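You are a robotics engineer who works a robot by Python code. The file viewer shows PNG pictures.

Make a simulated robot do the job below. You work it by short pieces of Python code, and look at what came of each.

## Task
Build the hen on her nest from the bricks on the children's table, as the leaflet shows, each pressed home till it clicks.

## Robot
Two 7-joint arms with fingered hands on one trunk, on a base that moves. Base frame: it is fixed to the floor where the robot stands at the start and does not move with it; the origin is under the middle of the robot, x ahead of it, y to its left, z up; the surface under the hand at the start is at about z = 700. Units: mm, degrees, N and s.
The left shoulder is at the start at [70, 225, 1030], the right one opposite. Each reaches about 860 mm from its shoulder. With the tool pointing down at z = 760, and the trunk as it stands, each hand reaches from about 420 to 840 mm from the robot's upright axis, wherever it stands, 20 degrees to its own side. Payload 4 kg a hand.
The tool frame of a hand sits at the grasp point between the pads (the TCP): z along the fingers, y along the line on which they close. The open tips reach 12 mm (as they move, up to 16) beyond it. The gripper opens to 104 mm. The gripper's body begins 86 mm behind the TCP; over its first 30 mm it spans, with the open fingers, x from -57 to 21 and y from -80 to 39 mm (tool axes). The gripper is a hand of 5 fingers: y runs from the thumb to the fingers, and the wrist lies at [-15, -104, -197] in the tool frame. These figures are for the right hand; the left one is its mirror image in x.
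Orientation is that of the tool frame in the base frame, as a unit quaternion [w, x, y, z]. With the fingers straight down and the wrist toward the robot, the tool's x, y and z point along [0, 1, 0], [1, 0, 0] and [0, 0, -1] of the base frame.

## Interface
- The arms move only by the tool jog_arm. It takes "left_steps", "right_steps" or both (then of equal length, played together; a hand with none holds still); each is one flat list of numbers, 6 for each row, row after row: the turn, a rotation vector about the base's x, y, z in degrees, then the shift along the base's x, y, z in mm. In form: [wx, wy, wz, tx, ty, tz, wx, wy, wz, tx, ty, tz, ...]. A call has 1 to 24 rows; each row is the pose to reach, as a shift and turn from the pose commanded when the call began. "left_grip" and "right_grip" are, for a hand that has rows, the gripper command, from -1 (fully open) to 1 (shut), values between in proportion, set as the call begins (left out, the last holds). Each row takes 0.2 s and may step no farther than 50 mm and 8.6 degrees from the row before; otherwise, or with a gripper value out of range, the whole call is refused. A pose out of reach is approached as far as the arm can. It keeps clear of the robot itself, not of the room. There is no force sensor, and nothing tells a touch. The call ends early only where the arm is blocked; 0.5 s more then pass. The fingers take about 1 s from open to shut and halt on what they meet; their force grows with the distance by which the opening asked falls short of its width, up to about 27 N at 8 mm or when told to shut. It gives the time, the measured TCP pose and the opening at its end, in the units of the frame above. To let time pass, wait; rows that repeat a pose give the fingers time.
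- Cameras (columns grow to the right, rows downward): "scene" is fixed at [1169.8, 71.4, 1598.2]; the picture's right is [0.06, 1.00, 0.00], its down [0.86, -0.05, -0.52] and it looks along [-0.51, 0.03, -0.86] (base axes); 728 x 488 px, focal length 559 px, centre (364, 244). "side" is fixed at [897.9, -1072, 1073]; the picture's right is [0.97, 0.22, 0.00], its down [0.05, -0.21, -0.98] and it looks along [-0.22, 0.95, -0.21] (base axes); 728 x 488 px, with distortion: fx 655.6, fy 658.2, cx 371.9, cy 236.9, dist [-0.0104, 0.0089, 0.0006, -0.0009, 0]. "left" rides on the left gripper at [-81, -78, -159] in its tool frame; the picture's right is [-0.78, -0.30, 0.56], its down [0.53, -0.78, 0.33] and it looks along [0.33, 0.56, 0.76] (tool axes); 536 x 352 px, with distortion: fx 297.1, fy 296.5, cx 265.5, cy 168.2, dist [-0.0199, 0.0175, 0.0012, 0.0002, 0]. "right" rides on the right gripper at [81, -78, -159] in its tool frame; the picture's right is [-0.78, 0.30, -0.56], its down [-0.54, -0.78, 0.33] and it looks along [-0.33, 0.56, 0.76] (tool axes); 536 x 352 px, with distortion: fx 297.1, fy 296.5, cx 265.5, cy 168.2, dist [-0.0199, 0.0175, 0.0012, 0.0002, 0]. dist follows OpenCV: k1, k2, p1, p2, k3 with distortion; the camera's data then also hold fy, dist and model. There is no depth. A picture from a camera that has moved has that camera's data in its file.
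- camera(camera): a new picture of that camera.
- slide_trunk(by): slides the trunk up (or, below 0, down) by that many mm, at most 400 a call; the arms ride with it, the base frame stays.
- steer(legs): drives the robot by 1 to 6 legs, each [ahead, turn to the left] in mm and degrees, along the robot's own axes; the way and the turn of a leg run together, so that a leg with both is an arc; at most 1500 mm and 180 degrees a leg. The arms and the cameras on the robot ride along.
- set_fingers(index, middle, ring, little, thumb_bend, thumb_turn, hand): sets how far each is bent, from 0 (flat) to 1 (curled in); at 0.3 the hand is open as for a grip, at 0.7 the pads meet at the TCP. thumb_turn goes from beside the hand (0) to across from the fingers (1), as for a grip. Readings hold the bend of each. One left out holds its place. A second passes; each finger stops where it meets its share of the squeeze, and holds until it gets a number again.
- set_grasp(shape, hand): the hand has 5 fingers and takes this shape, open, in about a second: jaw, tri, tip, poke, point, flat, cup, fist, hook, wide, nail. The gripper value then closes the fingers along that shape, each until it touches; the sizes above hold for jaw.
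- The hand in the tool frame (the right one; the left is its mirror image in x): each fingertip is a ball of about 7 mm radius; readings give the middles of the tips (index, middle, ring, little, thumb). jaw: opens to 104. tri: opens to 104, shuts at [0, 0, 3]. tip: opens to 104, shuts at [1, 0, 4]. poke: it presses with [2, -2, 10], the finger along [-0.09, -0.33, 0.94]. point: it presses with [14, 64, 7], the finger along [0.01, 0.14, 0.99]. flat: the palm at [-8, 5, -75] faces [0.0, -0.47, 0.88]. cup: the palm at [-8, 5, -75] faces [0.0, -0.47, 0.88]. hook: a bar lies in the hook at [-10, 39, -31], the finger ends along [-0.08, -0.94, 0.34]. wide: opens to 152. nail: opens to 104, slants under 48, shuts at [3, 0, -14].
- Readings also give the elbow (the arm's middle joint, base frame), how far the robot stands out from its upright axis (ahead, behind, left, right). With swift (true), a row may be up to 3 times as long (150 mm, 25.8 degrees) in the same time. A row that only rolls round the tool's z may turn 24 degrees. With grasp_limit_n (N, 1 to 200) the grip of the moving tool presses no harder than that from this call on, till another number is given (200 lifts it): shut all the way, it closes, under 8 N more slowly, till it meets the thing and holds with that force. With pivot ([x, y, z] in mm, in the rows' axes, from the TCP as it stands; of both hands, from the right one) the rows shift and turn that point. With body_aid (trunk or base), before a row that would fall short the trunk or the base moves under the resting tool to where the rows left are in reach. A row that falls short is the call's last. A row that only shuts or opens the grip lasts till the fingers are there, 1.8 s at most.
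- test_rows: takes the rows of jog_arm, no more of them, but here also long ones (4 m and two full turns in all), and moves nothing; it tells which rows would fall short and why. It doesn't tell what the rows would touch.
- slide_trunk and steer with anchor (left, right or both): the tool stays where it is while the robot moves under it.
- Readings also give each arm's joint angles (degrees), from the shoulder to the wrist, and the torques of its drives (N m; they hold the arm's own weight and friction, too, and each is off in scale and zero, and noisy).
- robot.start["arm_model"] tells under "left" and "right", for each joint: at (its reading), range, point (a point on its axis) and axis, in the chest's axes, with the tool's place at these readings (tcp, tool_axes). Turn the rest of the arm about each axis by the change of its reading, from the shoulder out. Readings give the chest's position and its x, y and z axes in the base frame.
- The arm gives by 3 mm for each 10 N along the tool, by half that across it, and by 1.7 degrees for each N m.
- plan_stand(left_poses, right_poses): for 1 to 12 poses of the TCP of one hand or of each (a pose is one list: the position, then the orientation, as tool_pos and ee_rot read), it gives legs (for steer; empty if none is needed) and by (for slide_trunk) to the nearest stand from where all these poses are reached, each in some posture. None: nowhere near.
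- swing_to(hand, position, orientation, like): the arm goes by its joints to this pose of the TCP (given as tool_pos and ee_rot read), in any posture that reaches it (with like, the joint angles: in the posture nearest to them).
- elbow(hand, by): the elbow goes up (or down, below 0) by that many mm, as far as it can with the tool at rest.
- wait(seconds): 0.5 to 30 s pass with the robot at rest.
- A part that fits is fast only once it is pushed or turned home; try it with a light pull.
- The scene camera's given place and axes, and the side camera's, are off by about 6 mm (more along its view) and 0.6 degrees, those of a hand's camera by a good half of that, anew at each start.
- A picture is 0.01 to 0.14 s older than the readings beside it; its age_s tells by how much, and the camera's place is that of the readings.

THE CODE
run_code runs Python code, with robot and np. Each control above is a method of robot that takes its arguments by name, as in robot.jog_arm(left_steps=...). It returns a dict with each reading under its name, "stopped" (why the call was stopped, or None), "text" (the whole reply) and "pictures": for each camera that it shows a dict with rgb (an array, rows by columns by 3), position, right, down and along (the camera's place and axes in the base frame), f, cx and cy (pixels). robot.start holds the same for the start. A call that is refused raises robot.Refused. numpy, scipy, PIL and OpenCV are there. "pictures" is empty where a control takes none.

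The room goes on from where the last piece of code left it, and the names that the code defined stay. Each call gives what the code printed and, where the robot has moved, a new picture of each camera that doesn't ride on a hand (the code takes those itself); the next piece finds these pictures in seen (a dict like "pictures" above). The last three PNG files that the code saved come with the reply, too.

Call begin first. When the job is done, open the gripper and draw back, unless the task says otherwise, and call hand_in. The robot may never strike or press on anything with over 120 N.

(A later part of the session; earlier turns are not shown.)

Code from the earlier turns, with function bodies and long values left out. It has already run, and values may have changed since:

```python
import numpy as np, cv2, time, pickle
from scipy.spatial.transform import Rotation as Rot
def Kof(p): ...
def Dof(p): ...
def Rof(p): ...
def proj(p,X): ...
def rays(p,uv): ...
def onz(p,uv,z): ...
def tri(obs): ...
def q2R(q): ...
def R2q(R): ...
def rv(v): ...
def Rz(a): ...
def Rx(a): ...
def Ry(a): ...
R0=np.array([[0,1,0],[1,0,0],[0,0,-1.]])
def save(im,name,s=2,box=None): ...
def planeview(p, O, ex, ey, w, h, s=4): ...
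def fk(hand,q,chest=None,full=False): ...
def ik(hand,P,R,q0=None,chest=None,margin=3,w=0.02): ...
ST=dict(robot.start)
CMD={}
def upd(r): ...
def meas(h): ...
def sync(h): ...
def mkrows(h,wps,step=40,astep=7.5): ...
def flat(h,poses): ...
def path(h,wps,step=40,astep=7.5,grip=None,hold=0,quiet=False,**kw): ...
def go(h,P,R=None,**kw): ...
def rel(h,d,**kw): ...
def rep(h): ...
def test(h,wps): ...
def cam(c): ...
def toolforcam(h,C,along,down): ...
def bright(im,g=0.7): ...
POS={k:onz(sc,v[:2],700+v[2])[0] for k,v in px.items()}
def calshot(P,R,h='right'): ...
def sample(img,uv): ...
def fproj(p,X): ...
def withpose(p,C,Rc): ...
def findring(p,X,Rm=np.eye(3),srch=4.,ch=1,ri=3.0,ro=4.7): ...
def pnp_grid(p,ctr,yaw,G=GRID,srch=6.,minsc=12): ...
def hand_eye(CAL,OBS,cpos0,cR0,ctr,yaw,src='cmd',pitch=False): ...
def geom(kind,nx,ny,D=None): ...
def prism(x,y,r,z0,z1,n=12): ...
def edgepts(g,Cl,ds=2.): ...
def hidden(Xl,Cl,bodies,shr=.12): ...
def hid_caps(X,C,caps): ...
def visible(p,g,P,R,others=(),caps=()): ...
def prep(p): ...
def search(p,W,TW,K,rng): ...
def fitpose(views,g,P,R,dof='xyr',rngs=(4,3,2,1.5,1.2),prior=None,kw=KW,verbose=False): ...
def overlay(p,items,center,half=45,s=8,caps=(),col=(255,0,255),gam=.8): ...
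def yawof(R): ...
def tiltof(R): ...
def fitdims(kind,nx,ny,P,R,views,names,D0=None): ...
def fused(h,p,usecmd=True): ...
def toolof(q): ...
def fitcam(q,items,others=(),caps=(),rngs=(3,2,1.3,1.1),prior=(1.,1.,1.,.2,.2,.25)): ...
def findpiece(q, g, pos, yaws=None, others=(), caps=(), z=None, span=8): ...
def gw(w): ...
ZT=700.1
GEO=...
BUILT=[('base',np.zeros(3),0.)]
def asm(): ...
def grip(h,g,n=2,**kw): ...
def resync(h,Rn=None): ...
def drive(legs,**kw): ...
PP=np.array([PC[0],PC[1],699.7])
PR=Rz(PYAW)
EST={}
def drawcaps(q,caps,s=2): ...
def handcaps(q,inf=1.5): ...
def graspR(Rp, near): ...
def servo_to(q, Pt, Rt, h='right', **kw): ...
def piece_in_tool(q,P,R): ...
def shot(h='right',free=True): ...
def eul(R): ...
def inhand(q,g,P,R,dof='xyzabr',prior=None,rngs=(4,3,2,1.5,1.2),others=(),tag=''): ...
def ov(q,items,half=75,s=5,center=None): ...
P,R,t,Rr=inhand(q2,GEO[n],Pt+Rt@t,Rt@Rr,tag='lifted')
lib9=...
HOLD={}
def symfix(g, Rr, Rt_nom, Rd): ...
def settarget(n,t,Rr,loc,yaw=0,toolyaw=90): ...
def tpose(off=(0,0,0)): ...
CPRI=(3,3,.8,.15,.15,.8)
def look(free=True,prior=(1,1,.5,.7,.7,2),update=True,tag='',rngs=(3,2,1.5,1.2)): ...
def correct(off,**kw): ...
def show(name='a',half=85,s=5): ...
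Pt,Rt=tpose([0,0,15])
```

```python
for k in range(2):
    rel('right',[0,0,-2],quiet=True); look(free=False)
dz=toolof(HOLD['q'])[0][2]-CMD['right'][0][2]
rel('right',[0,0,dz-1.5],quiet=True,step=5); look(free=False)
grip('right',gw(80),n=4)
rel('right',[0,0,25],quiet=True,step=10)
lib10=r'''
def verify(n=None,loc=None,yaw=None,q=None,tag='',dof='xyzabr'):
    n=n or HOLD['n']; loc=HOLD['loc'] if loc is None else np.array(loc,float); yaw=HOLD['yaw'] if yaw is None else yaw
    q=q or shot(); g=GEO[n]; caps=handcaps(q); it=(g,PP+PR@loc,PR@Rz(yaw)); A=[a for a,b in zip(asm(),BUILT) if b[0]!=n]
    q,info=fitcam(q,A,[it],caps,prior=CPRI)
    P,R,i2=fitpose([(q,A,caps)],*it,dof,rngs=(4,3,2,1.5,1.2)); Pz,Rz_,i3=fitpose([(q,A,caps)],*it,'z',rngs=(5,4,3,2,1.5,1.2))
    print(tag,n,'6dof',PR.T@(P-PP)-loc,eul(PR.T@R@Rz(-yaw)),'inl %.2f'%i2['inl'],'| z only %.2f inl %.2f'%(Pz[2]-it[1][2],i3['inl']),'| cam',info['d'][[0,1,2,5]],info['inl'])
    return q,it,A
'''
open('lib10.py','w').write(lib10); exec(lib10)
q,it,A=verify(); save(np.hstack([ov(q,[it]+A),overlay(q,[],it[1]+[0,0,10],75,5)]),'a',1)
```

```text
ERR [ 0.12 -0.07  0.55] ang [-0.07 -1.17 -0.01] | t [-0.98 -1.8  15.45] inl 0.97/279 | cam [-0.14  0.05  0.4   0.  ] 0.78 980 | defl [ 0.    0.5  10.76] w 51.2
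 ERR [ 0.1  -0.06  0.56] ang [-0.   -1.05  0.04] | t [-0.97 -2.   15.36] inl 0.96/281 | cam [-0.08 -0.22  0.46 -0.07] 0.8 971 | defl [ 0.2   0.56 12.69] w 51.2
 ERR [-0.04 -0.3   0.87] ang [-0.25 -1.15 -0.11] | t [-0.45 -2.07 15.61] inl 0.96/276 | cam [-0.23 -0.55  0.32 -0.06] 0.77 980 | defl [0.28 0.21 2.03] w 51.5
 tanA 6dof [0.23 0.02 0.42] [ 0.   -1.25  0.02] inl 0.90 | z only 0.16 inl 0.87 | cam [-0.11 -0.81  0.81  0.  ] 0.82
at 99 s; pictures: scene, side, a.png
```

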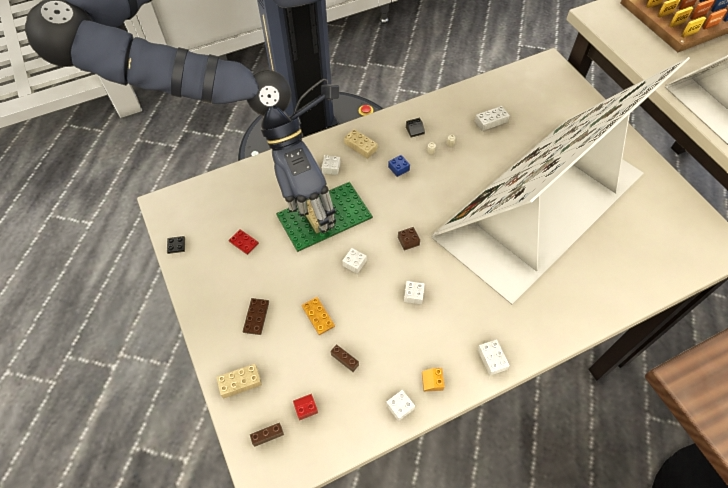

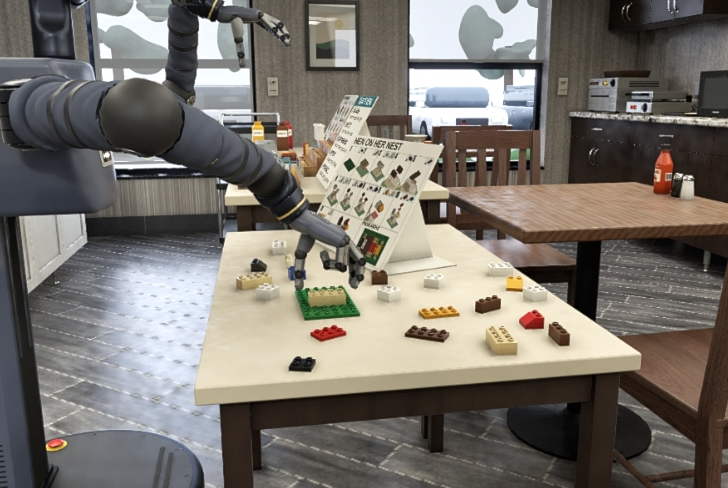

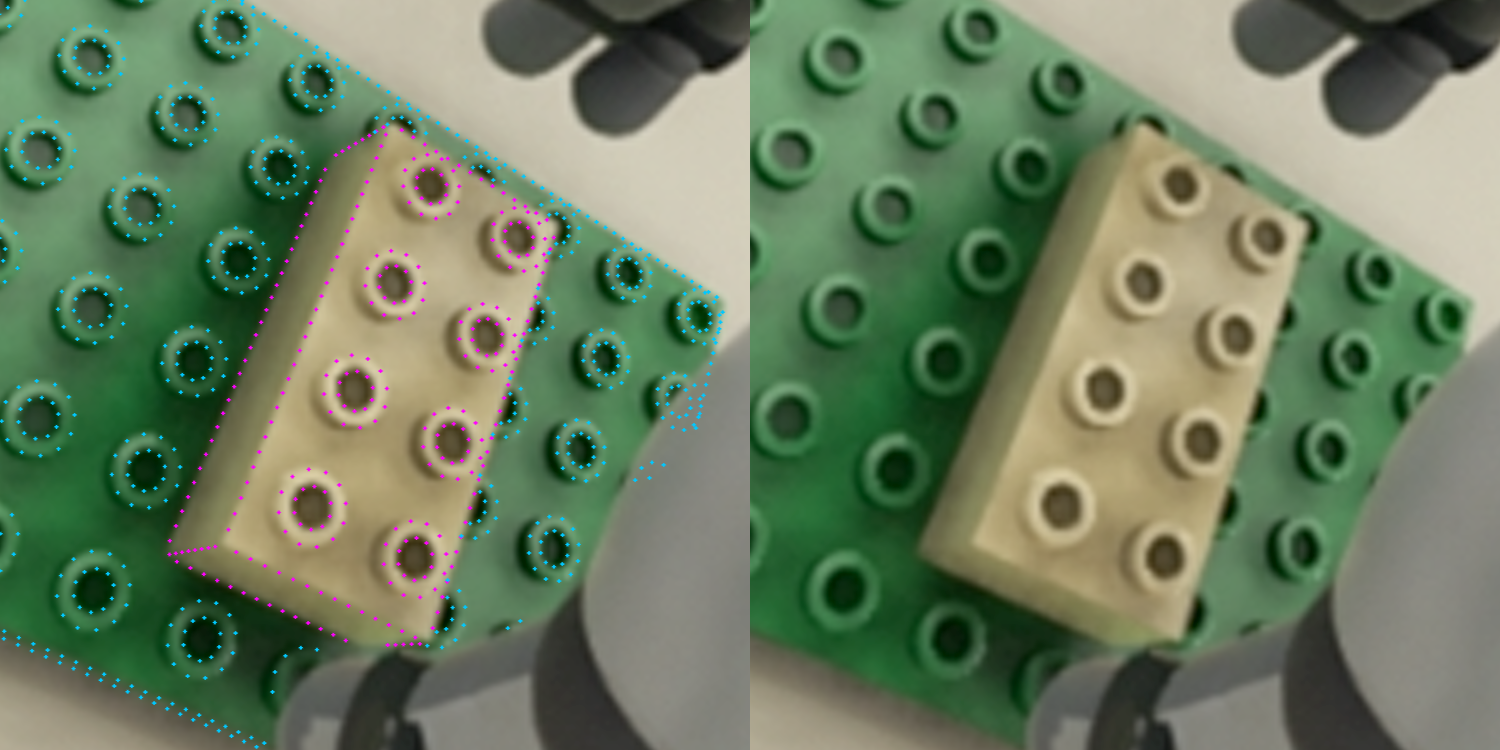

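```python
BUILT.append(('tanA',np.array([16,0,6.4]),0.))
lib11=r'''
def geom2(kind,nx,ny):
    g=geom(kind,nx,ny)
    g['segs']=[(np.array([A[0],A[1],max(A[2],.6)]),np.array([B[0],B[1],max(B[2],.6)])) for A,B in g['segs']]
    return g
_edgepts0=globals().get('_edgepts0',edgepts)
def edgepts(g,Cl,ds=2.):
    X,T,K=_edgepts0(g,Cl,ds); K=np.where((X[:,2]<.61)&(np.abs(T[:,2])<.1),3,K); return X,T,K
def survey(names,span=12,half=45,s=5,name='a',q=None):
    q=q or shot(); caps=handcaps(q); ims=[]
    for n in names:
        P,R,info=findpiece(q,GEO[n],EST[n][0] if n in EST else POS[n]-[5,7,0],caps=caps,span=span); EST[n]=(P,R); print(n,P,round(yawof(R),1),'inl %.2f'%info['inl'],info['n'])
        ims.append(overlay(q,[(GEO[n],P,R)],P+[0,0,8],half=half,s=s,caps=caps))
    save(np.hstack(ims),name,1); return q
def pick_yaw(n,near):
    g=GEO[n]; P,R=EST[n]
    if g['kind']=='round': return near
    if n.startswith('b13'): y=yawof(R); return (y-near+90)%180-90+near
    st=90 if (g['a']==g['b'] and g['kind']!='slope') else 180
    y=yawof(R)+90; return (y-near+st/2)%st-st/2+near
def approach(n,near,hz=17,xo=0,extra=20,zs=790):
    g=GEO[n]; P,R=EST[n]; w=2*(g['a'] if n.startswith('b13') else g['b']); dof='xy' if g['kind']=='round' else 'xyr'
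    def tp(h): return np.array([P[0],P[1],ZT+h])+R@[xo,0,0],Rz(pick_yaw(n,near))@R0
    Pt,Rt=tp(45); c=CMD['right'][0]; zt=max(zs,c[2])
    wp=[([c[0],c[1],zt],None)] if c[2]<zt-1 else []
    r=path('right',wp+[([Pt[0],Pt[1],zt],Rt)],grip=gw(w+extra),quiet=True)
    assert not r['stopped']
    r=go('right',Pt,Rt,step=20,quiet=True); assert not r['stopped']
    q=shot(); P,R,info=fitpose([(q,(),handcaps(q))],g,P,R,dof,rngs=(6,4,3,2,1.3)); EST[n]=(P,R); print('hover',P,yawof(R),info['inl'],ST['right_joint angles']); assert info['inl']>.45
    servo_to(q,*tp(hz+4),step=12,quiet=True)
    q=shot(); P,R,t,Rr=inhand(q,g,P,R,dof,tag='low'); EST[n]=(P,R)
    servo_to(q,*tp(hz),step=12,quiet=True)
    q=shot(); P,R,t,Rr=inhand(q,g,P,R,dof,tag='at'); EST[n]=(P,R); HOLD.update(n=n,t=t,Rr=Rr,q=q,P=P,R=R); return q
def close(F=18,lift=30,n=5):
    g=GEO[HOLD['n']]; r=grip('right',1,n=n,grasp_limit_n=F); print('w',r['right_width'],r['right_fingertips'][:2],r['right_fingertips'][4])
    q1=shot(free=False); Pt,Rt=toolof(q1); P,R,t,Rr=inhand(q1,g,Pt+Rt@HOLD['t'],Rt@HOLD['Rr'],prior=(2,2,.4,.7,.7,3),tag='closed')
    rel('right',[0,0,lift],step=8,quiet=True)
    q2=shot(); Pt,Rt=toolof(q2); P,R,t,Rr=inhand(q2,g,Pt+Rt@t,Rt@Rr,prior=(1,1,.4,1,1,2),tag='lifted'); HOLD.update(t=t,Rr=Rr,q=q2,P=P,R=R)
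    save(np.hstack([ov(q2,[(g,P,R)]),overlay(q2,[],P+[0,0,10],75,5)]),'b',1)
def topz(): return max(P[2]+g['h']+4.3 for g,P,R in asm())
def carry(loc,yaw=0,toolyaw=90,off=(0,0,0),h=15):
    settarget(HOLD['n'],HOLD['t'],HOLD['Rr'],loc,yaw,toolyaw)
    Pt,Rt=tpose(np.array(off)+[0,0,h]); c=CMD['right'][0]; zt=max(topz()+50,Pt[2]+20,c[2],780)
    r=path('right',[([c[0],c[1],zt],None),([Pt[0],Pt[1],zt],Rt)],quiet=True); assert not r['stopped']
    if zt-Pt[2]>30:
        go('right',Pt+[0,0,20],Rt,step=20,quiet=True); look(tag='high'); correct(np.array(off)+[0,0,h],step=10)
    else: go('right',Pt,Rt,step=12,quiet=True)
    print(ST['right_joint angles']); look(tag='hover')
def align(off,tol=.45,n=3,**kw):
    for k in range(n):
        correct(off,step=6); look(tag='al',**kw)
        if np.abs(HOLD['e'][:2]-np.array(off[:2])).max()<tol and abs(HOLD['er'][2])<.7: break
def defl(): return toolof(HOLD['q'])[0][2]-CMD['right'][0][2]
def press(maxd,steps=10,dz=2.,F=None,**kw):
    for k in range(steps):
        rel('right',[0,0,-dz],quiet=True,**({'grasp_limit_n':F} if F else {})); look(free=False,tag='pr',**kw)
        if defl()>maxd or np.abs(HOLD['e'][:2]).max()>1.6 or np.abs(HOLD['er'][:2]).max()>4: break
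def release(w,up=25):
    rel('right',[0,0,max(0,defl()-1.)],quiet=True,step=5); grip('right',gw(w),n=4); rel('right',[0,0,up],quiet=True,step=10)
    q,it,A=verify(); save(np.hstack([ov(q,[it]+A),overlay(q,[],it[1]+[0,0,10],75,5)]),'a',1)
def done(): BUILT.append((HOLD['n'],HOLD['loc'].copy(),HOLD['yaw']))
'''
open('lib11.py','w').write(lib11); exec(lib11)
for k,g in list(GEO.items()): GEO[k]=geom2(g['kind'],int(round(g['a']/8)),int(round(g['b']/8)))
verify('tanA',[16,0,6.4],0,q=q)
path('right',[(CMD['right'][0]+[0,0,60],None),([440,80,820],Rz(60)@R0)])
q=survey(['tanB','wA','blue','kslope','egg1','egg2'],half=35,s=4); save(q,'b',2)
```

```text
tanA 6dof [0.28 0.07 0.32] [ 0.11 -1.32  0.03] inl 0.84 | z only 0.08 inl 0.88 | cam [-0.04 -0.01 -0.03 -0.01] 0.83
right t=101.1 pos [439.2  80.5 820.8] err [-0.8  0.5  0.8] rot err [-0.2  -0.3   0.34] w 79.7 q [102.2, 53.5, -109.1, 133.7, 57.7, -54.2, 56.7]
tanB [385.53 100.64 700.1 ] 136.7 inl 0.95 294
wA [439.06  38.05 700.1 ] 78.8 inl 0.97 162
blue [448.19 174.66 700.1 ] 30.3 inl 0.90 172
kslope [347.33 217.56 700.1 ] 15.6 inl 0.76 159
egg1 [406.83 244.27 700.1 ] 0.0 inl 0.88 69
egg2 [388.18 287.39 700.1 ] 0.0 inl 0.82 68
at 101 s; pictures: scene, side, a.png, b.png
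```

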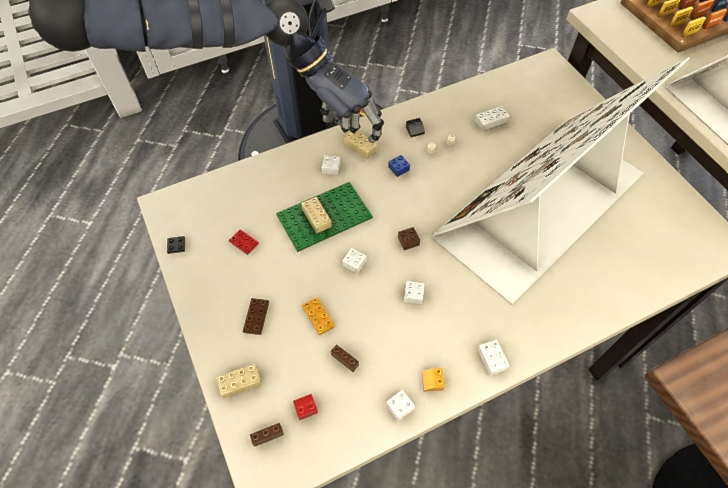

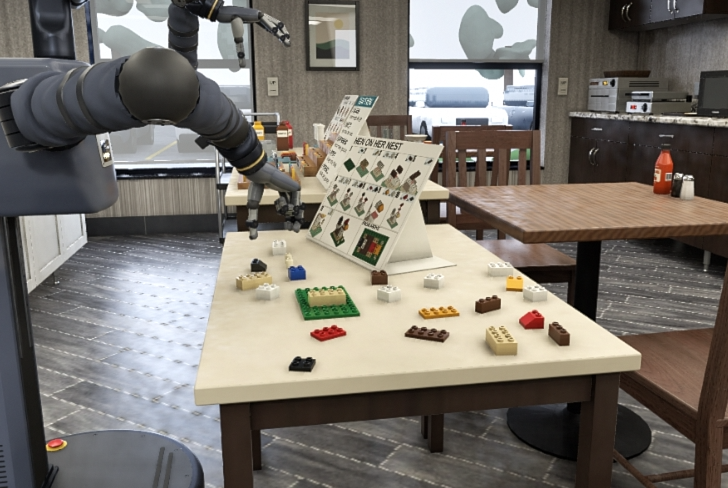

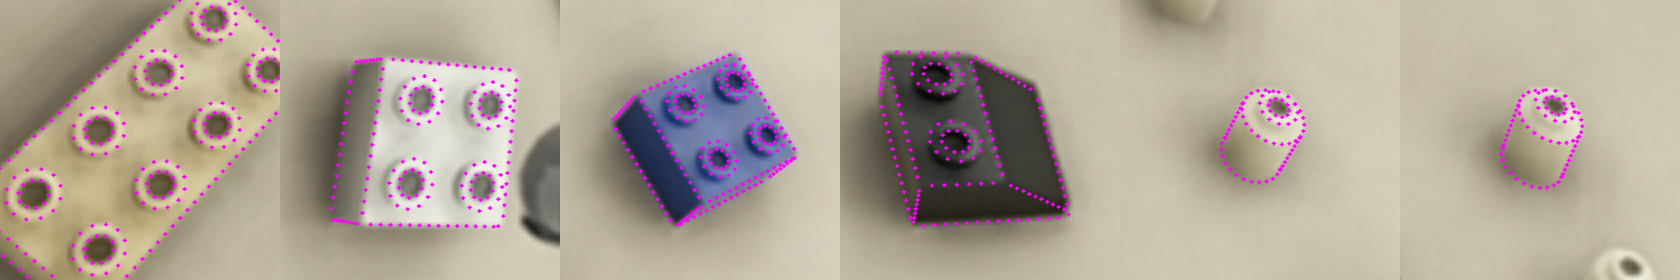

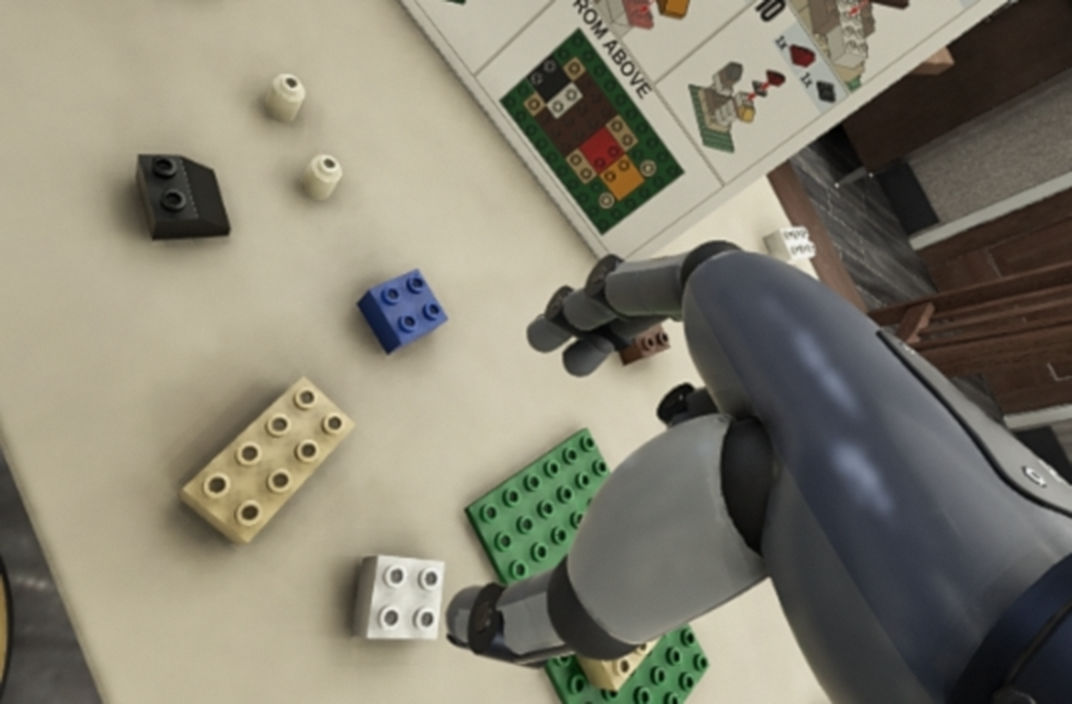

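```python
approach('tanB',45,hz=17,extra=17); close(F=22)
```

```text
hover [385.29 100.36 700.1 ] 136.79432576432825 0.8993288590604027 [90.7, 38.7, -114.2, 137.6, 33.5, -71.1, 91.7]
low in tool [ 0.38 -0.43 21.28] [-0.18 -0.11 89.65] | world [384.74 100.39 700.1 ] [ -0.     0.   136.62] n 278 inl 0.86 sd [0.07 0.06 0.17]
at in tool [-0.41 -0.18 17.62] [ 0.11  0.12 90.31] | world [385.66 100.62 700.1 ] [ -0.     0.   136.78] n 289 inl 0.89 sd [0.06 0.05 0.15]
w 54.6 [[9.4, 36.7, 3.8], [-8.7, 36.8, 4.2]] [0.1, -36.3, 2.5]
closed in tool [-0.75  0.78 17.66] [-0.04 -0.13 90.42] | world [386.93 101.33 700.28] [  0.1   -0.32 136.87] n 238 inl 0.94 sd [0.29 0.08 0.32 0.33 0.38 0.2 ]
lifted in tool [-0.6   0.85 17.86] [ 0.27 -0.22 90.93] | world [387.42 101.63 728.65] [  0.34  -0.14 137.4 ] n 245 inl 0.95 sd [0.28 0.09 0.31 0.33 0.38 0.22]
at 108 s; pictures: scene, side, b.png
```

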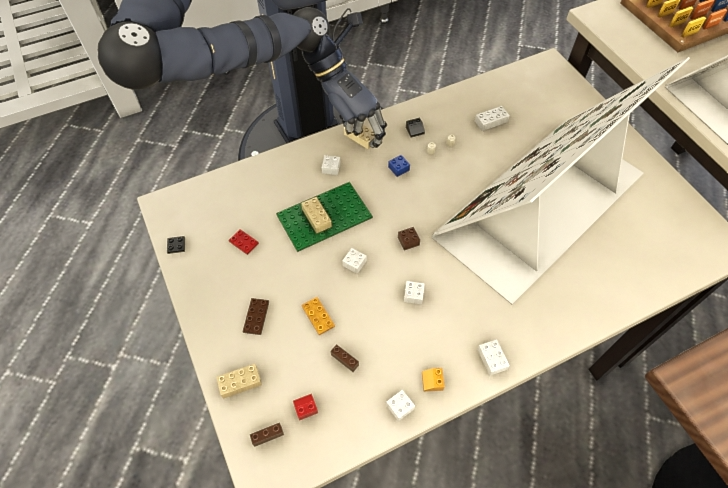

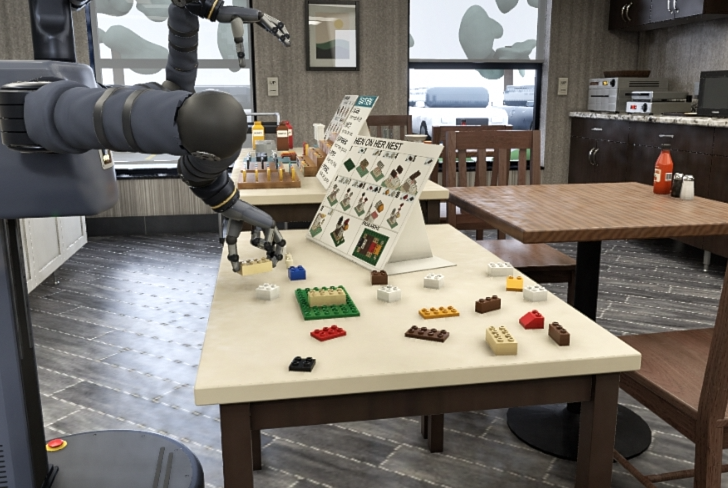

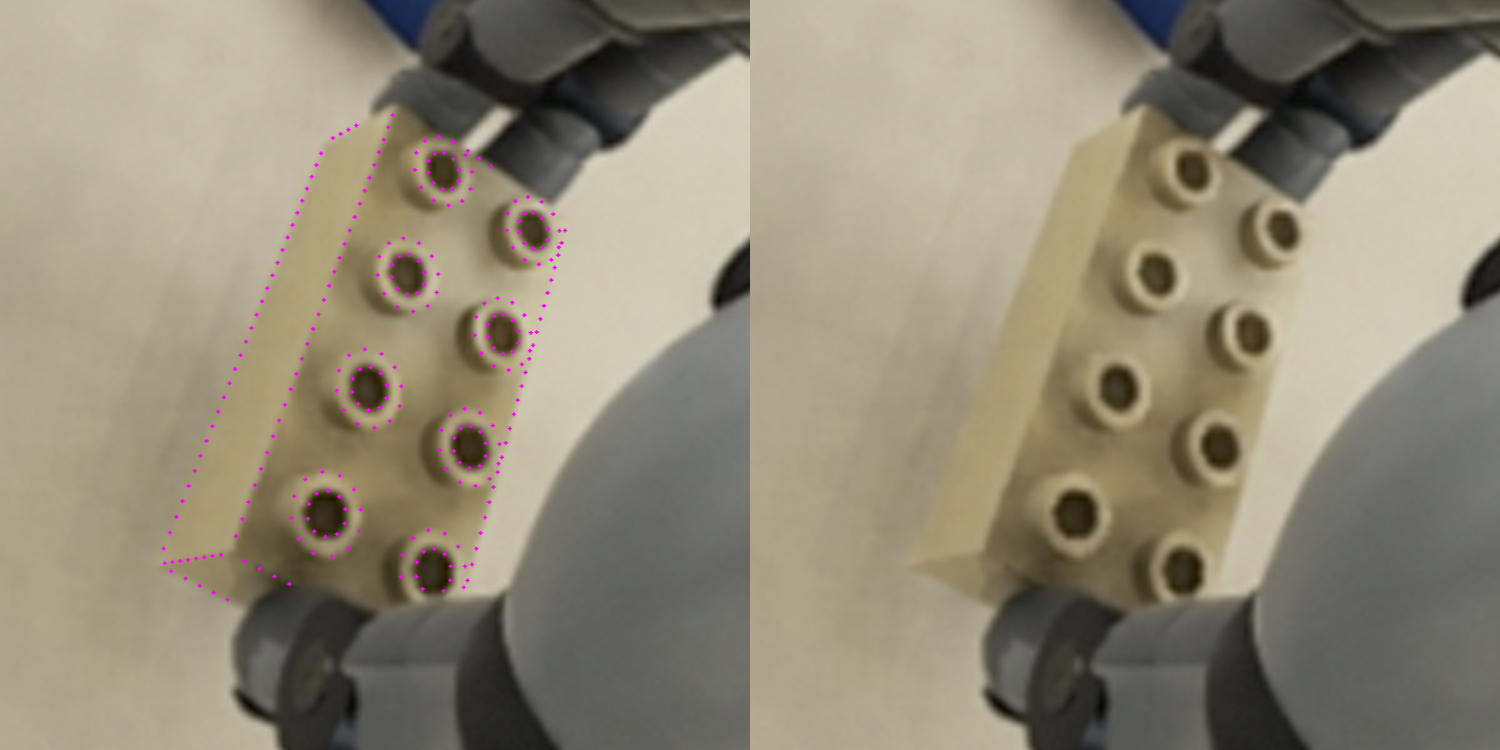

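```python
carry([-16,0,6.4],off=(-3,0,0),h=12)
align([-1,0,7],n=1); align([-0.1,0,6]); show()
```

```text
high ERR [-2.43  0.2  32.09] ang [-0.01 -0.09 -0.86] | t [-0.46  0.76 17.93] inl 0.79/268 | cam [ 0.32 -0.18  0.7   0.07] 0.86 896 | defl [ 0.5  -0.41  0.36] w 54.5
[91.8, 52.6, -112.3, 120.0, 41.2, -62.6, 84.2]
hover ERR [-3.32 -0.59 13.1 ] ang [ 0.11 -0.28 -0.37] | t [-0.43  0.73 17.84] inl 0.84/269 | cam [ 0.23 -0.85  0.94 -0.09] 0.89 782 | defl [-0.02 -0.55  1.22] w 54.5
al ERR [-0.51 -0.53  7.21] ang [-0.2  -0.29  1.01] | t [-0.59  0.72 17.66] inl 0.83/275 | cam [-0.45 -0.64  0.75 -0.27] 0.88 787 | defl [-0.41 -0.86  1.06] w 54.2
al ERR [-0.78  0.29  5.83] ang [-0.21  0.48  0.41] | t [-0.59  0.65 17.56] inl 0.83/277 | cam [-0.36 -0.31  0.77 -0.13] 0.85 780 | defl [-0.31 -0.24  0.79] w 54.2
al ERR [-0.09  0.27  6.15] ang [-0.    0.03 -0.18] | t [-0.5   0.57 17.44] inl 0.88/279 | cam [-0.44 -0.12  0.57 -0.21] 0.87 782 | defl [-0.15 -0.15  0.73] w 54.2
at 113 s; pictures: scene, side, a.png
```

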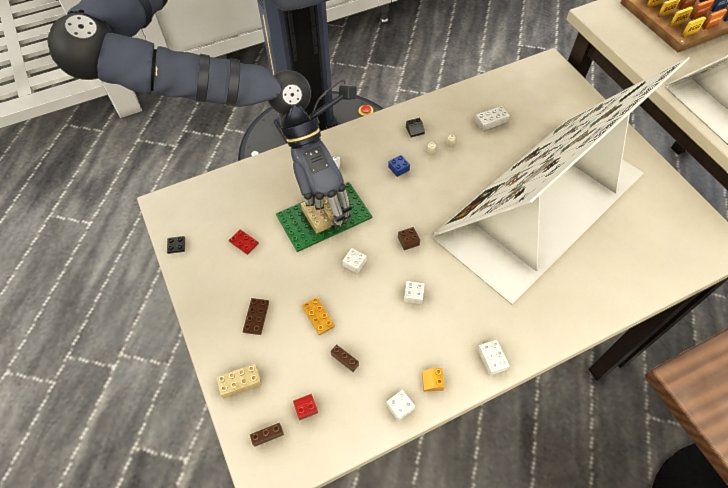

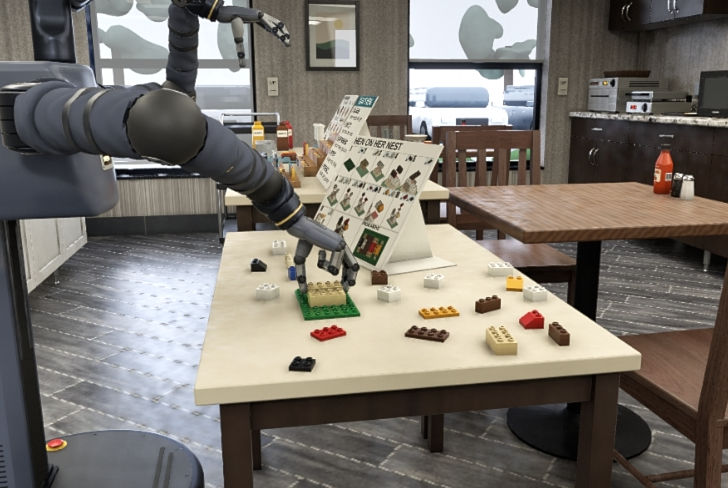

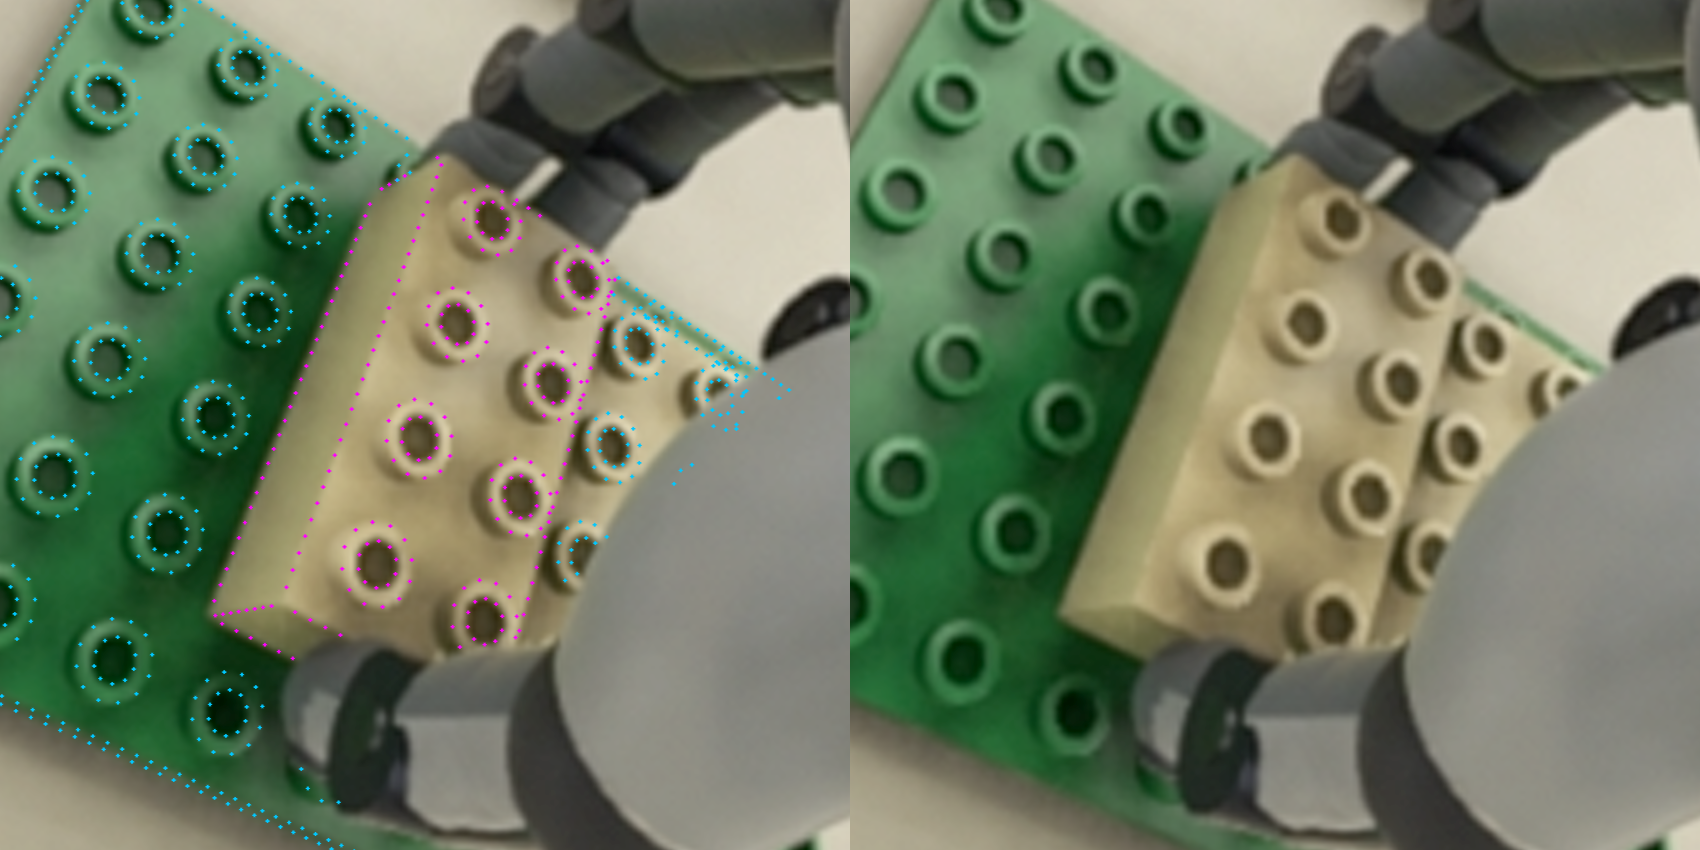

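```python
press(12,steps=11,F=27)
if HOLD['e'][2]<1.3: release(80)
else: show()
```

```text
pr ERR [-0.04 -0.06  3.9 ] ang [ 0.11 -0.3   0.06] | t [-0.45  0.69 17.27] inl 0.88/280 | cam [-1.58  0.35  0.41  0.77] 0.88 786 | defl [-0.55 -0.43  0.31] w 51.8
pr ERR [0.91 1.14 1.85] ang [ 0.23 -0.55  0.07] | t [-0.5   0.59 17.06] inl 0.91/274 | cam [-0.02  0.09 -1.42  0.85] 0.6 685 | defl [ 0.94 -0.68  0.04] w 51.5
pr ERR [0.93 1.24 1.61] ang [ 0.29 -0.54  0.15] | t [-0.53  0.66 16.81] inl 0.89/271 | cam [ 0.14 -0.37 -1.52  0.88] 0.6 670 | defl [ 0.94 -0.7   1.55] w 51.5
pr ERR [0.09 0.03 3.19] ang [ 0.3  -0.56  0.01] | t [-0.69  0.37 16.64] inl 0.90/278 | cam [-1.4  -0.26  0.25  0.78] 0.84 778 | defl [-0.31 -0.22  4.97] w 51.5
pr ERR [-0.14 -0.08  3.34] ang [ 0.22 -0.99  0.04] | t [-0.94  0.06 16.36] inl 0.89/274 | cam [-0.6  -0.02  0.65  0.73] 0.87 775 | defl [-0.31  0.31  6.83] w 51.4
pr ERR [-0.21 -0.07  3.21] ang [ 0.34 -1.57  0.05] | t [-1.16 -0.03 16.1 ] inl 0.90/279 | cam [-0.59  0.06  0.62  0.76] 0.87 771 | defl [-0.37  0.61  8.45] w 51.4
pr ERR [-0.27 -0.12  2.87] ang [ 0.28 -2.02  0.07] | t [-1.01 -0.07 15.89] inl 0.94/279 | cam [-0.61 -0.25  0.53  0.8 ] 0.86 773 | defl [-0.36  0.51  9.9 ] w 51.1
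pr ERR [-0.28 -0.04  0.43] ang [ 0.1  -0.54  0.14] | t [-0.79 -0.09 16.19] inl 0.92/283 | cam [-0.7  -0.04  0.81  0.79] 0.85 793 | defl [-0.14  0.37  9.76] w 51.1
pr ERR [-0.43  0.05  0.36] ang [ 0.24 -0.05  0.28] | t [-1.25 -0.09 16.15] inl 0.92/281 | cam [-0.91  0.08  0.78  0.77] 0.85 776 | defl [-0.3   0.96 11.65] w 51.2
pr ERR [-0.42  0.16  0.22] ang [0.35 0.11 0.31] | t [-1.33  0.   16.14] inl 0.91/280 | cam [-0.85 -0.11  0.83  0.77] 0.85 778 | defl [-0.3   1.01 13.5 ] w 51.2
 tanB 6dof [ 0.29  0.91 -1.15] [1.01 0.29 0.5 ] inl 0.91 | z only -0.15 inl 0.90 | cam [-0.18 -0.02  0.56  0.71] 0.79
at 122 s; pictures: scene, side, a.png
```

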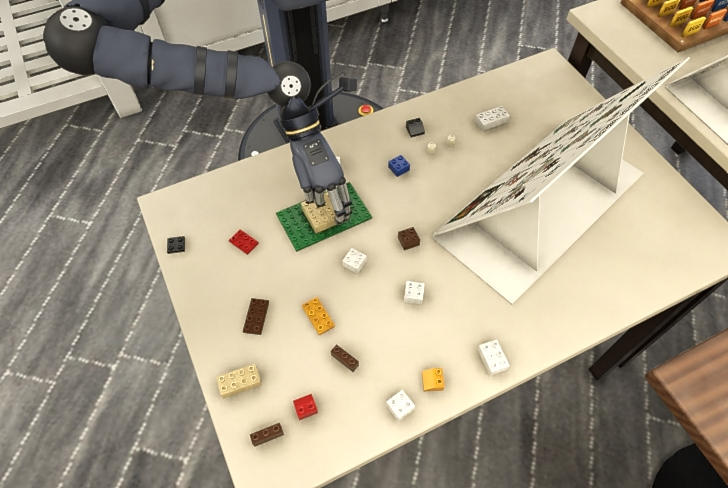

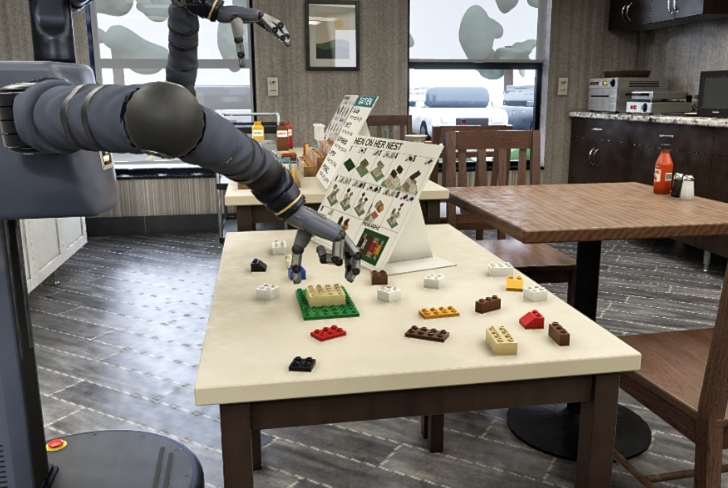

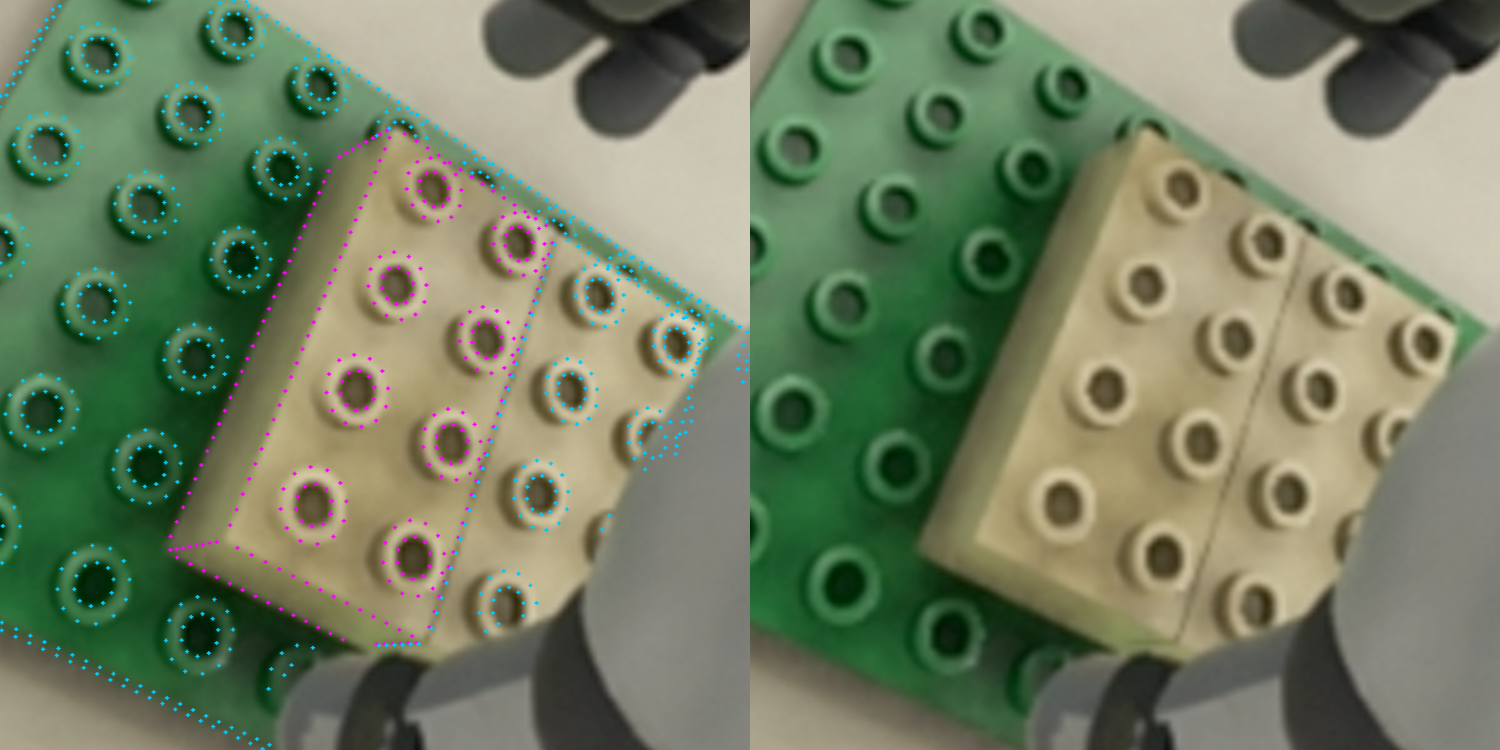

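```python
done()
lib12=r'''
_fitcam0=globals().get('_fitcam0',fitcam)
LASTD=np.zeros(6)
def shifted(q,v):
    piv=toolof(q)[0]; D=rv(v[3:]); return withpose(q,piv+v[:3]+D@(q['position']-piv),q['R']@D.T)
def fitcam(q,items,others=(),caps=(),prior=CPRI,good=.76,**kw):
    prep(q); best=None
    starts=[np.zeros(6)]+[np.array([a,b,0,0,0,0.]) for a,b in((1.5,0),(-1.5,0),(0,1.5),(0,-1.5),(3,0),(-3,0),(0,3),(0,-3))]
    for v in starts:
        q2,info=_fitcam0(shifted(q,v),items,others,caps,prior=prior,**kw); info['d']=info['d']+v
        if best is None or info['inl']>best[1]['inl']+.01: best=(q2,info)
        if best[1]['inl']>=good: break
    return best
def rebase(free=True,q=None,extra=()):
    global PP,PR
    q=q or shot(free=free); q2,info=fitcam(q,asm(),extra,handcaps(q),prior=(8,8,.8,.15,.15,3),rngs=(5,4,3,2,1.3,1.1))
    P1,R1=toolof(q); P2,R2=toolof(q2); D=Rz(yawof(R1@R2.T)); z=PP[2]
    PP=P1+D@(PP-P2); PP[2]=z; PR=D@PR; print('plate',PP,round(yawof(PR),2),info['inl'],info['d']); return q
def chestat(x,y,hd,z=1029): return (np.array([x,y,z],float),Rz(hd))
def basepose(): return np.array(ST['chest position'][:2]),yawof(np.array(ST['chest axes']).T)
'''
open('lib12.py','w').write(lib12); exec(lib12)
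PP[2]-=.5; ZT=699.8
rebase()
for u,v,hd in [(150,-100,25),(200,-100,25),(200,-50,25),(200,-100,45),(220,-50,0),(230,-100,35)]:
    b=Rz(23)@[u,v,0]; out=[]
    for P,yaw in [([874,-118,717],105),([874,-118,717],-75),([922,-13,712],110),([557,21,730],25),([557,21,750],115),([860,293,717],15),([929,135,717],25)]:
        qq,e=ik('right',np.array(P,float),Rz(yaw)@R0,[90,40,-105,90,70,-60,0],chestat(b[0],b[1],hd)); out.append((round(e),int(qq[3]),int(qq[5]),int(qq[6])))
    print(u,v,hd,b[:2],out)
```

```text
plate [557.22  21.4  699.2 ] -65.19 0.81 [-0.2  -0.1   0.11  0.05 -0.12  0.7 ]
150 -100 25 [177.15 -33.44] [(0, 52, -77, -85), (0, 71, -100, 134), (9, 7, -83, -102), (9, 140, -100, 92), (0, 126, -46, -27), (0, 18, -53, 54), (0, 52, -48, 44)]
200 -100 25 [223.17 -13.9 ] [(0, 70, -70, -80), (0, 86, -104, 141), (0, 44, -78, -85), (37, 140, -111, 99), (0, 136, -43, -18), (0, 51, -63, 73), (0, 71, -53, 55)]
200 -50 25 [203.64  32.12] [(0, 61, -75, -88), (0, 84, -100, 136), (0, 35, -83, -93), (54, 140, -104, 85), (0, 136, -45, -33), (0, 60, -64, 73), (0, 72, -51, 51)]
200 -100 45 [223.17 -13.9 ] [(0, 83, -62, -87), (0, 103, -102, 147), (0, 67, -66, -85), (84, 140, -111, 140), (27, 140, -41, -35), (0, 80, -72, 85), (0, 92, -55, 66)]
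220 -50 0 [222.05  39.94] [(0, 23, -88, -98), (0, 59, -98, 124), (33, 7, -79, -104), (0, 140, -93, 79), (0, 120, -55, -39), (30, 41, -52, 59), (0, 37, -45, 28)]
230 -100 35 [250.79  -2.18] [(0, 85, -61, -83), (0, 102, -104, 149), (0, 69, -68, -80), (71, 140, -111, 141), (25, 140, -45, -25), (0, 76, -73, 84), (0, 91, -58, 65)]
at 122 s; pictures: none, as the robot has not moved
```

```python
b=230*np.array([np.cos(np.radians(25)),np.sin(np.radians(25))])
for P,yaw in [([874,-118,717],105),([874,-118,800],105),([922,-13,712],110),([860,293,717],15),([929,135,717],25)]:
    qq,e=ik('right',np.array(P,float),Rz(yaw)@R0,[90,40,-105,90,70,-60,0],chestat(b[0],b[1],25)); print(round(e),qq)
path('right',[(CMD['right'][0]+[0,0,70],None),([620,-170,830],Rz(60)@R0)])
print(ST['left_elbow'],ST['left_tool_pos'])
drive([[225,0]])
print(CMD['right'][0])
go('right',[860,-90,810],Rz(75)@R0)
q=survey(['tanC','bplate','oplate','b13A','rslope','b13B'],half=35,s=4); save(q,'b',2)
```

```text
0 [ 69.22  66.39 -79.85  58.84 125.3  -79.35 -95.67]
0 [ 80.53  69.34 -81.83  63.05 124.34 -86.2  -88.46]
0 [ 70.94  45.09 -71.81  38.58 115.25 -85.62 -96.88]
0 [ 79.06  22.52 -93.31  76.5   45.63 -67.41  75.37]
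0 [ 79.9   45.89 -94.67  81.38  56.73 -49.51  49.49]
right t=124.0 pos [ 619.  -171.3  828.8] err [-1.  -1.3 -1.2] rot err [ 0.3  -0.2  -0.02] w 78.1 q [100.7, 86.7, -103.7, 102.6, 104.5, -52.1, -24.6]
[-16.8, 560.1, 1069.5] [281.3, 460.8, 1167.5]
stopped None [202.1, 95.2, 24.7] [207.4, 95.7, 1041.2] 24.683898955925667 [561.0, 270.0, 596.0, 613.0]
[825.6  -76.48 829.24]
right t=127.1 pos [859.9 -89.6 809.4] err [-0.1  0.4 -0.6] rot err [ 0.34 -0.04  0.18] w 78.1 q [95.8, 79.0, -103.0, 85.3, 121.7, -58.1, -54.9]
tanC [ 875.21 -119.52  699.8 ] 17.3 inl 0.96 253
bplate [760.59 -99.41 699.8 ] 79.5 inl 0.64 285
oplate [765.33   6.94 699.8 ] 118.1 inl 0.95 287
b13A [846.11  50.21 699.8 ] 48.4 inl 0.80 161
rslope [920.03 -14.24 699.8 ] -161.0 inl 0.62 130
b13B [961.41 -72.24 699.8 ] 110.2 inl 0.90 79
at 127 s; pictures: scene, side, a.png, b.png
```

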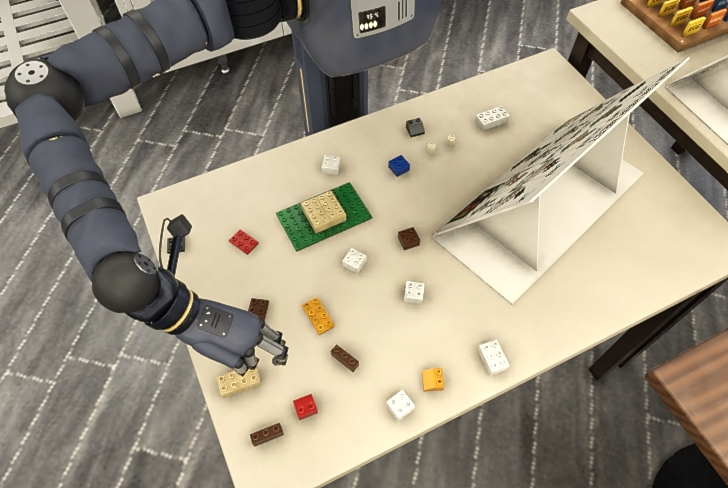

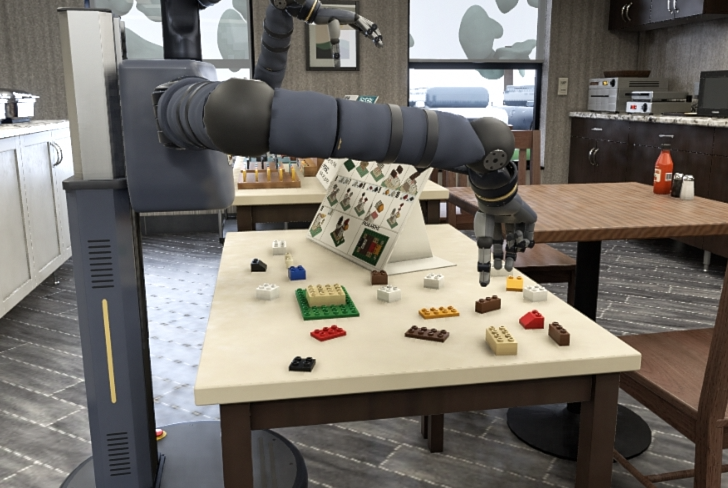

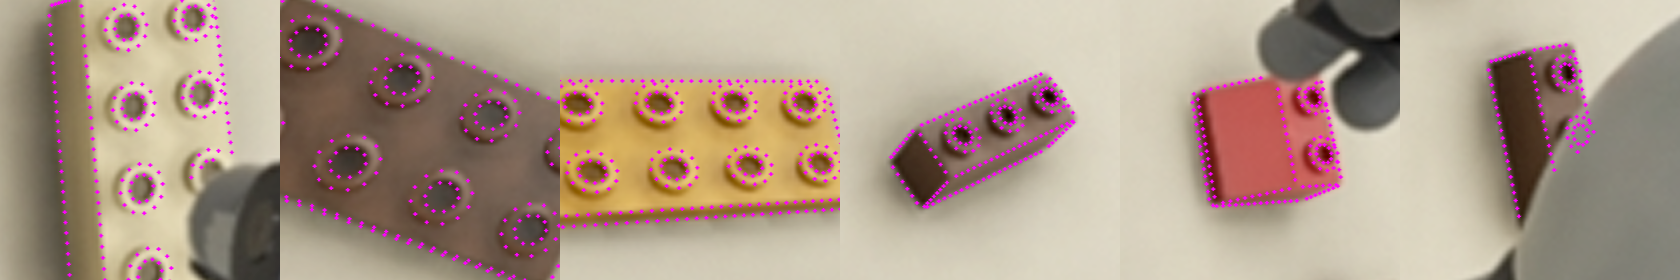

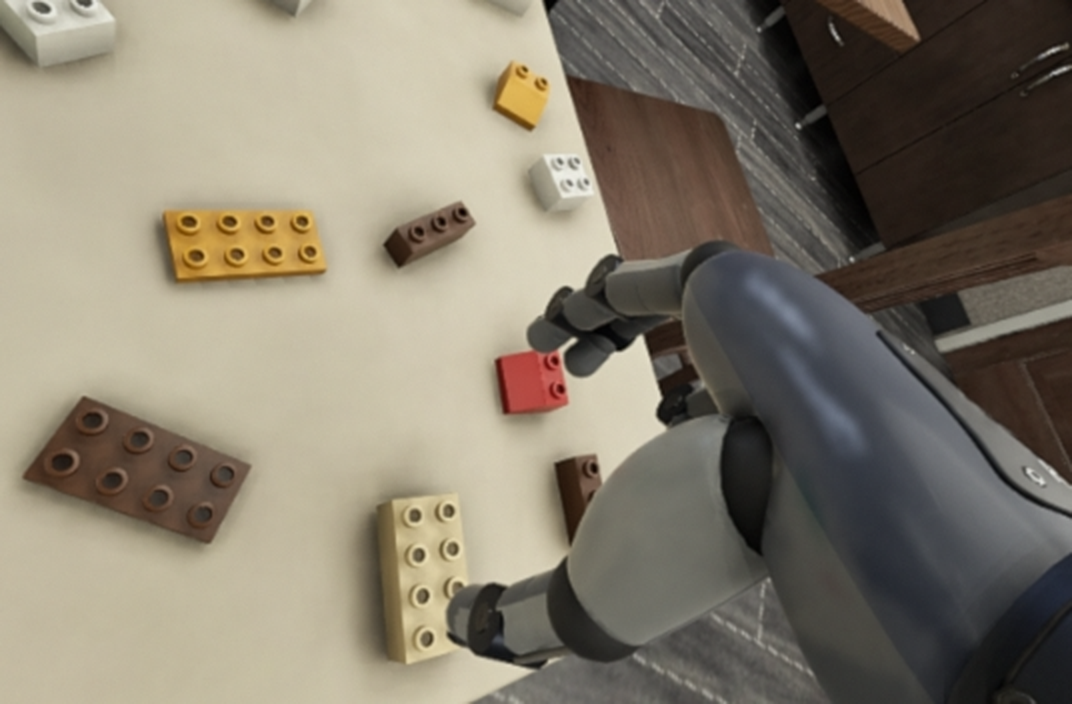

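```python
approach('tanC',100,hz=17,extra=18); close(F=27)
```

```text
hover [ 874.6  -119.54  699.8 ] 17.146072368896373 0.9049180327868852 [83.7, 65.0, -100.8, 56.7, 135.1, -78.7, -101.0]
low in tool [-1.21 -1.25 20.45] [ -0.04  -0.22 -89.69] | world [ 875.06 -120.25  699.8 ] [-0.    0.   17.32] n 293 inl 0.86 sd [0.05 0.07 0.16]
at in tool [ 0.47  1.14 17.79] [  0.15   0.19 -90.15] | world [ 875.19 -119.24  699.8 ] [-0.    0.   17.23] n 298 inl 0.85 sd [0.05 0.06 0.16]
w 51.8 [[9.5, 36.8, 4.3], [-8.4, 37.8, 3.8]] [-0.5, -35.1, 3.0]
closed in tool [ 0.24  1.14 17.85] [  0.17  -0.08 -89.88] | world [ 875.15 -119.5   700.13] [ 0.23  0.04 17.51] n 263 inl 0.86 sd [0.15 0.24 0.31 0.34 0.35 0.24]
lifted in tool [ 0.08  1.23 18.08] [  0.12  -0.08 -89.83] | world [ 874.85 -119.29  729.38] [ 0.24  0.03 17.62] n 244 inl 0.89 sd [0.15 0.25 0.31 0.37 0.34 0.23]
at 135 s; pictures: scene, side, b.png
```

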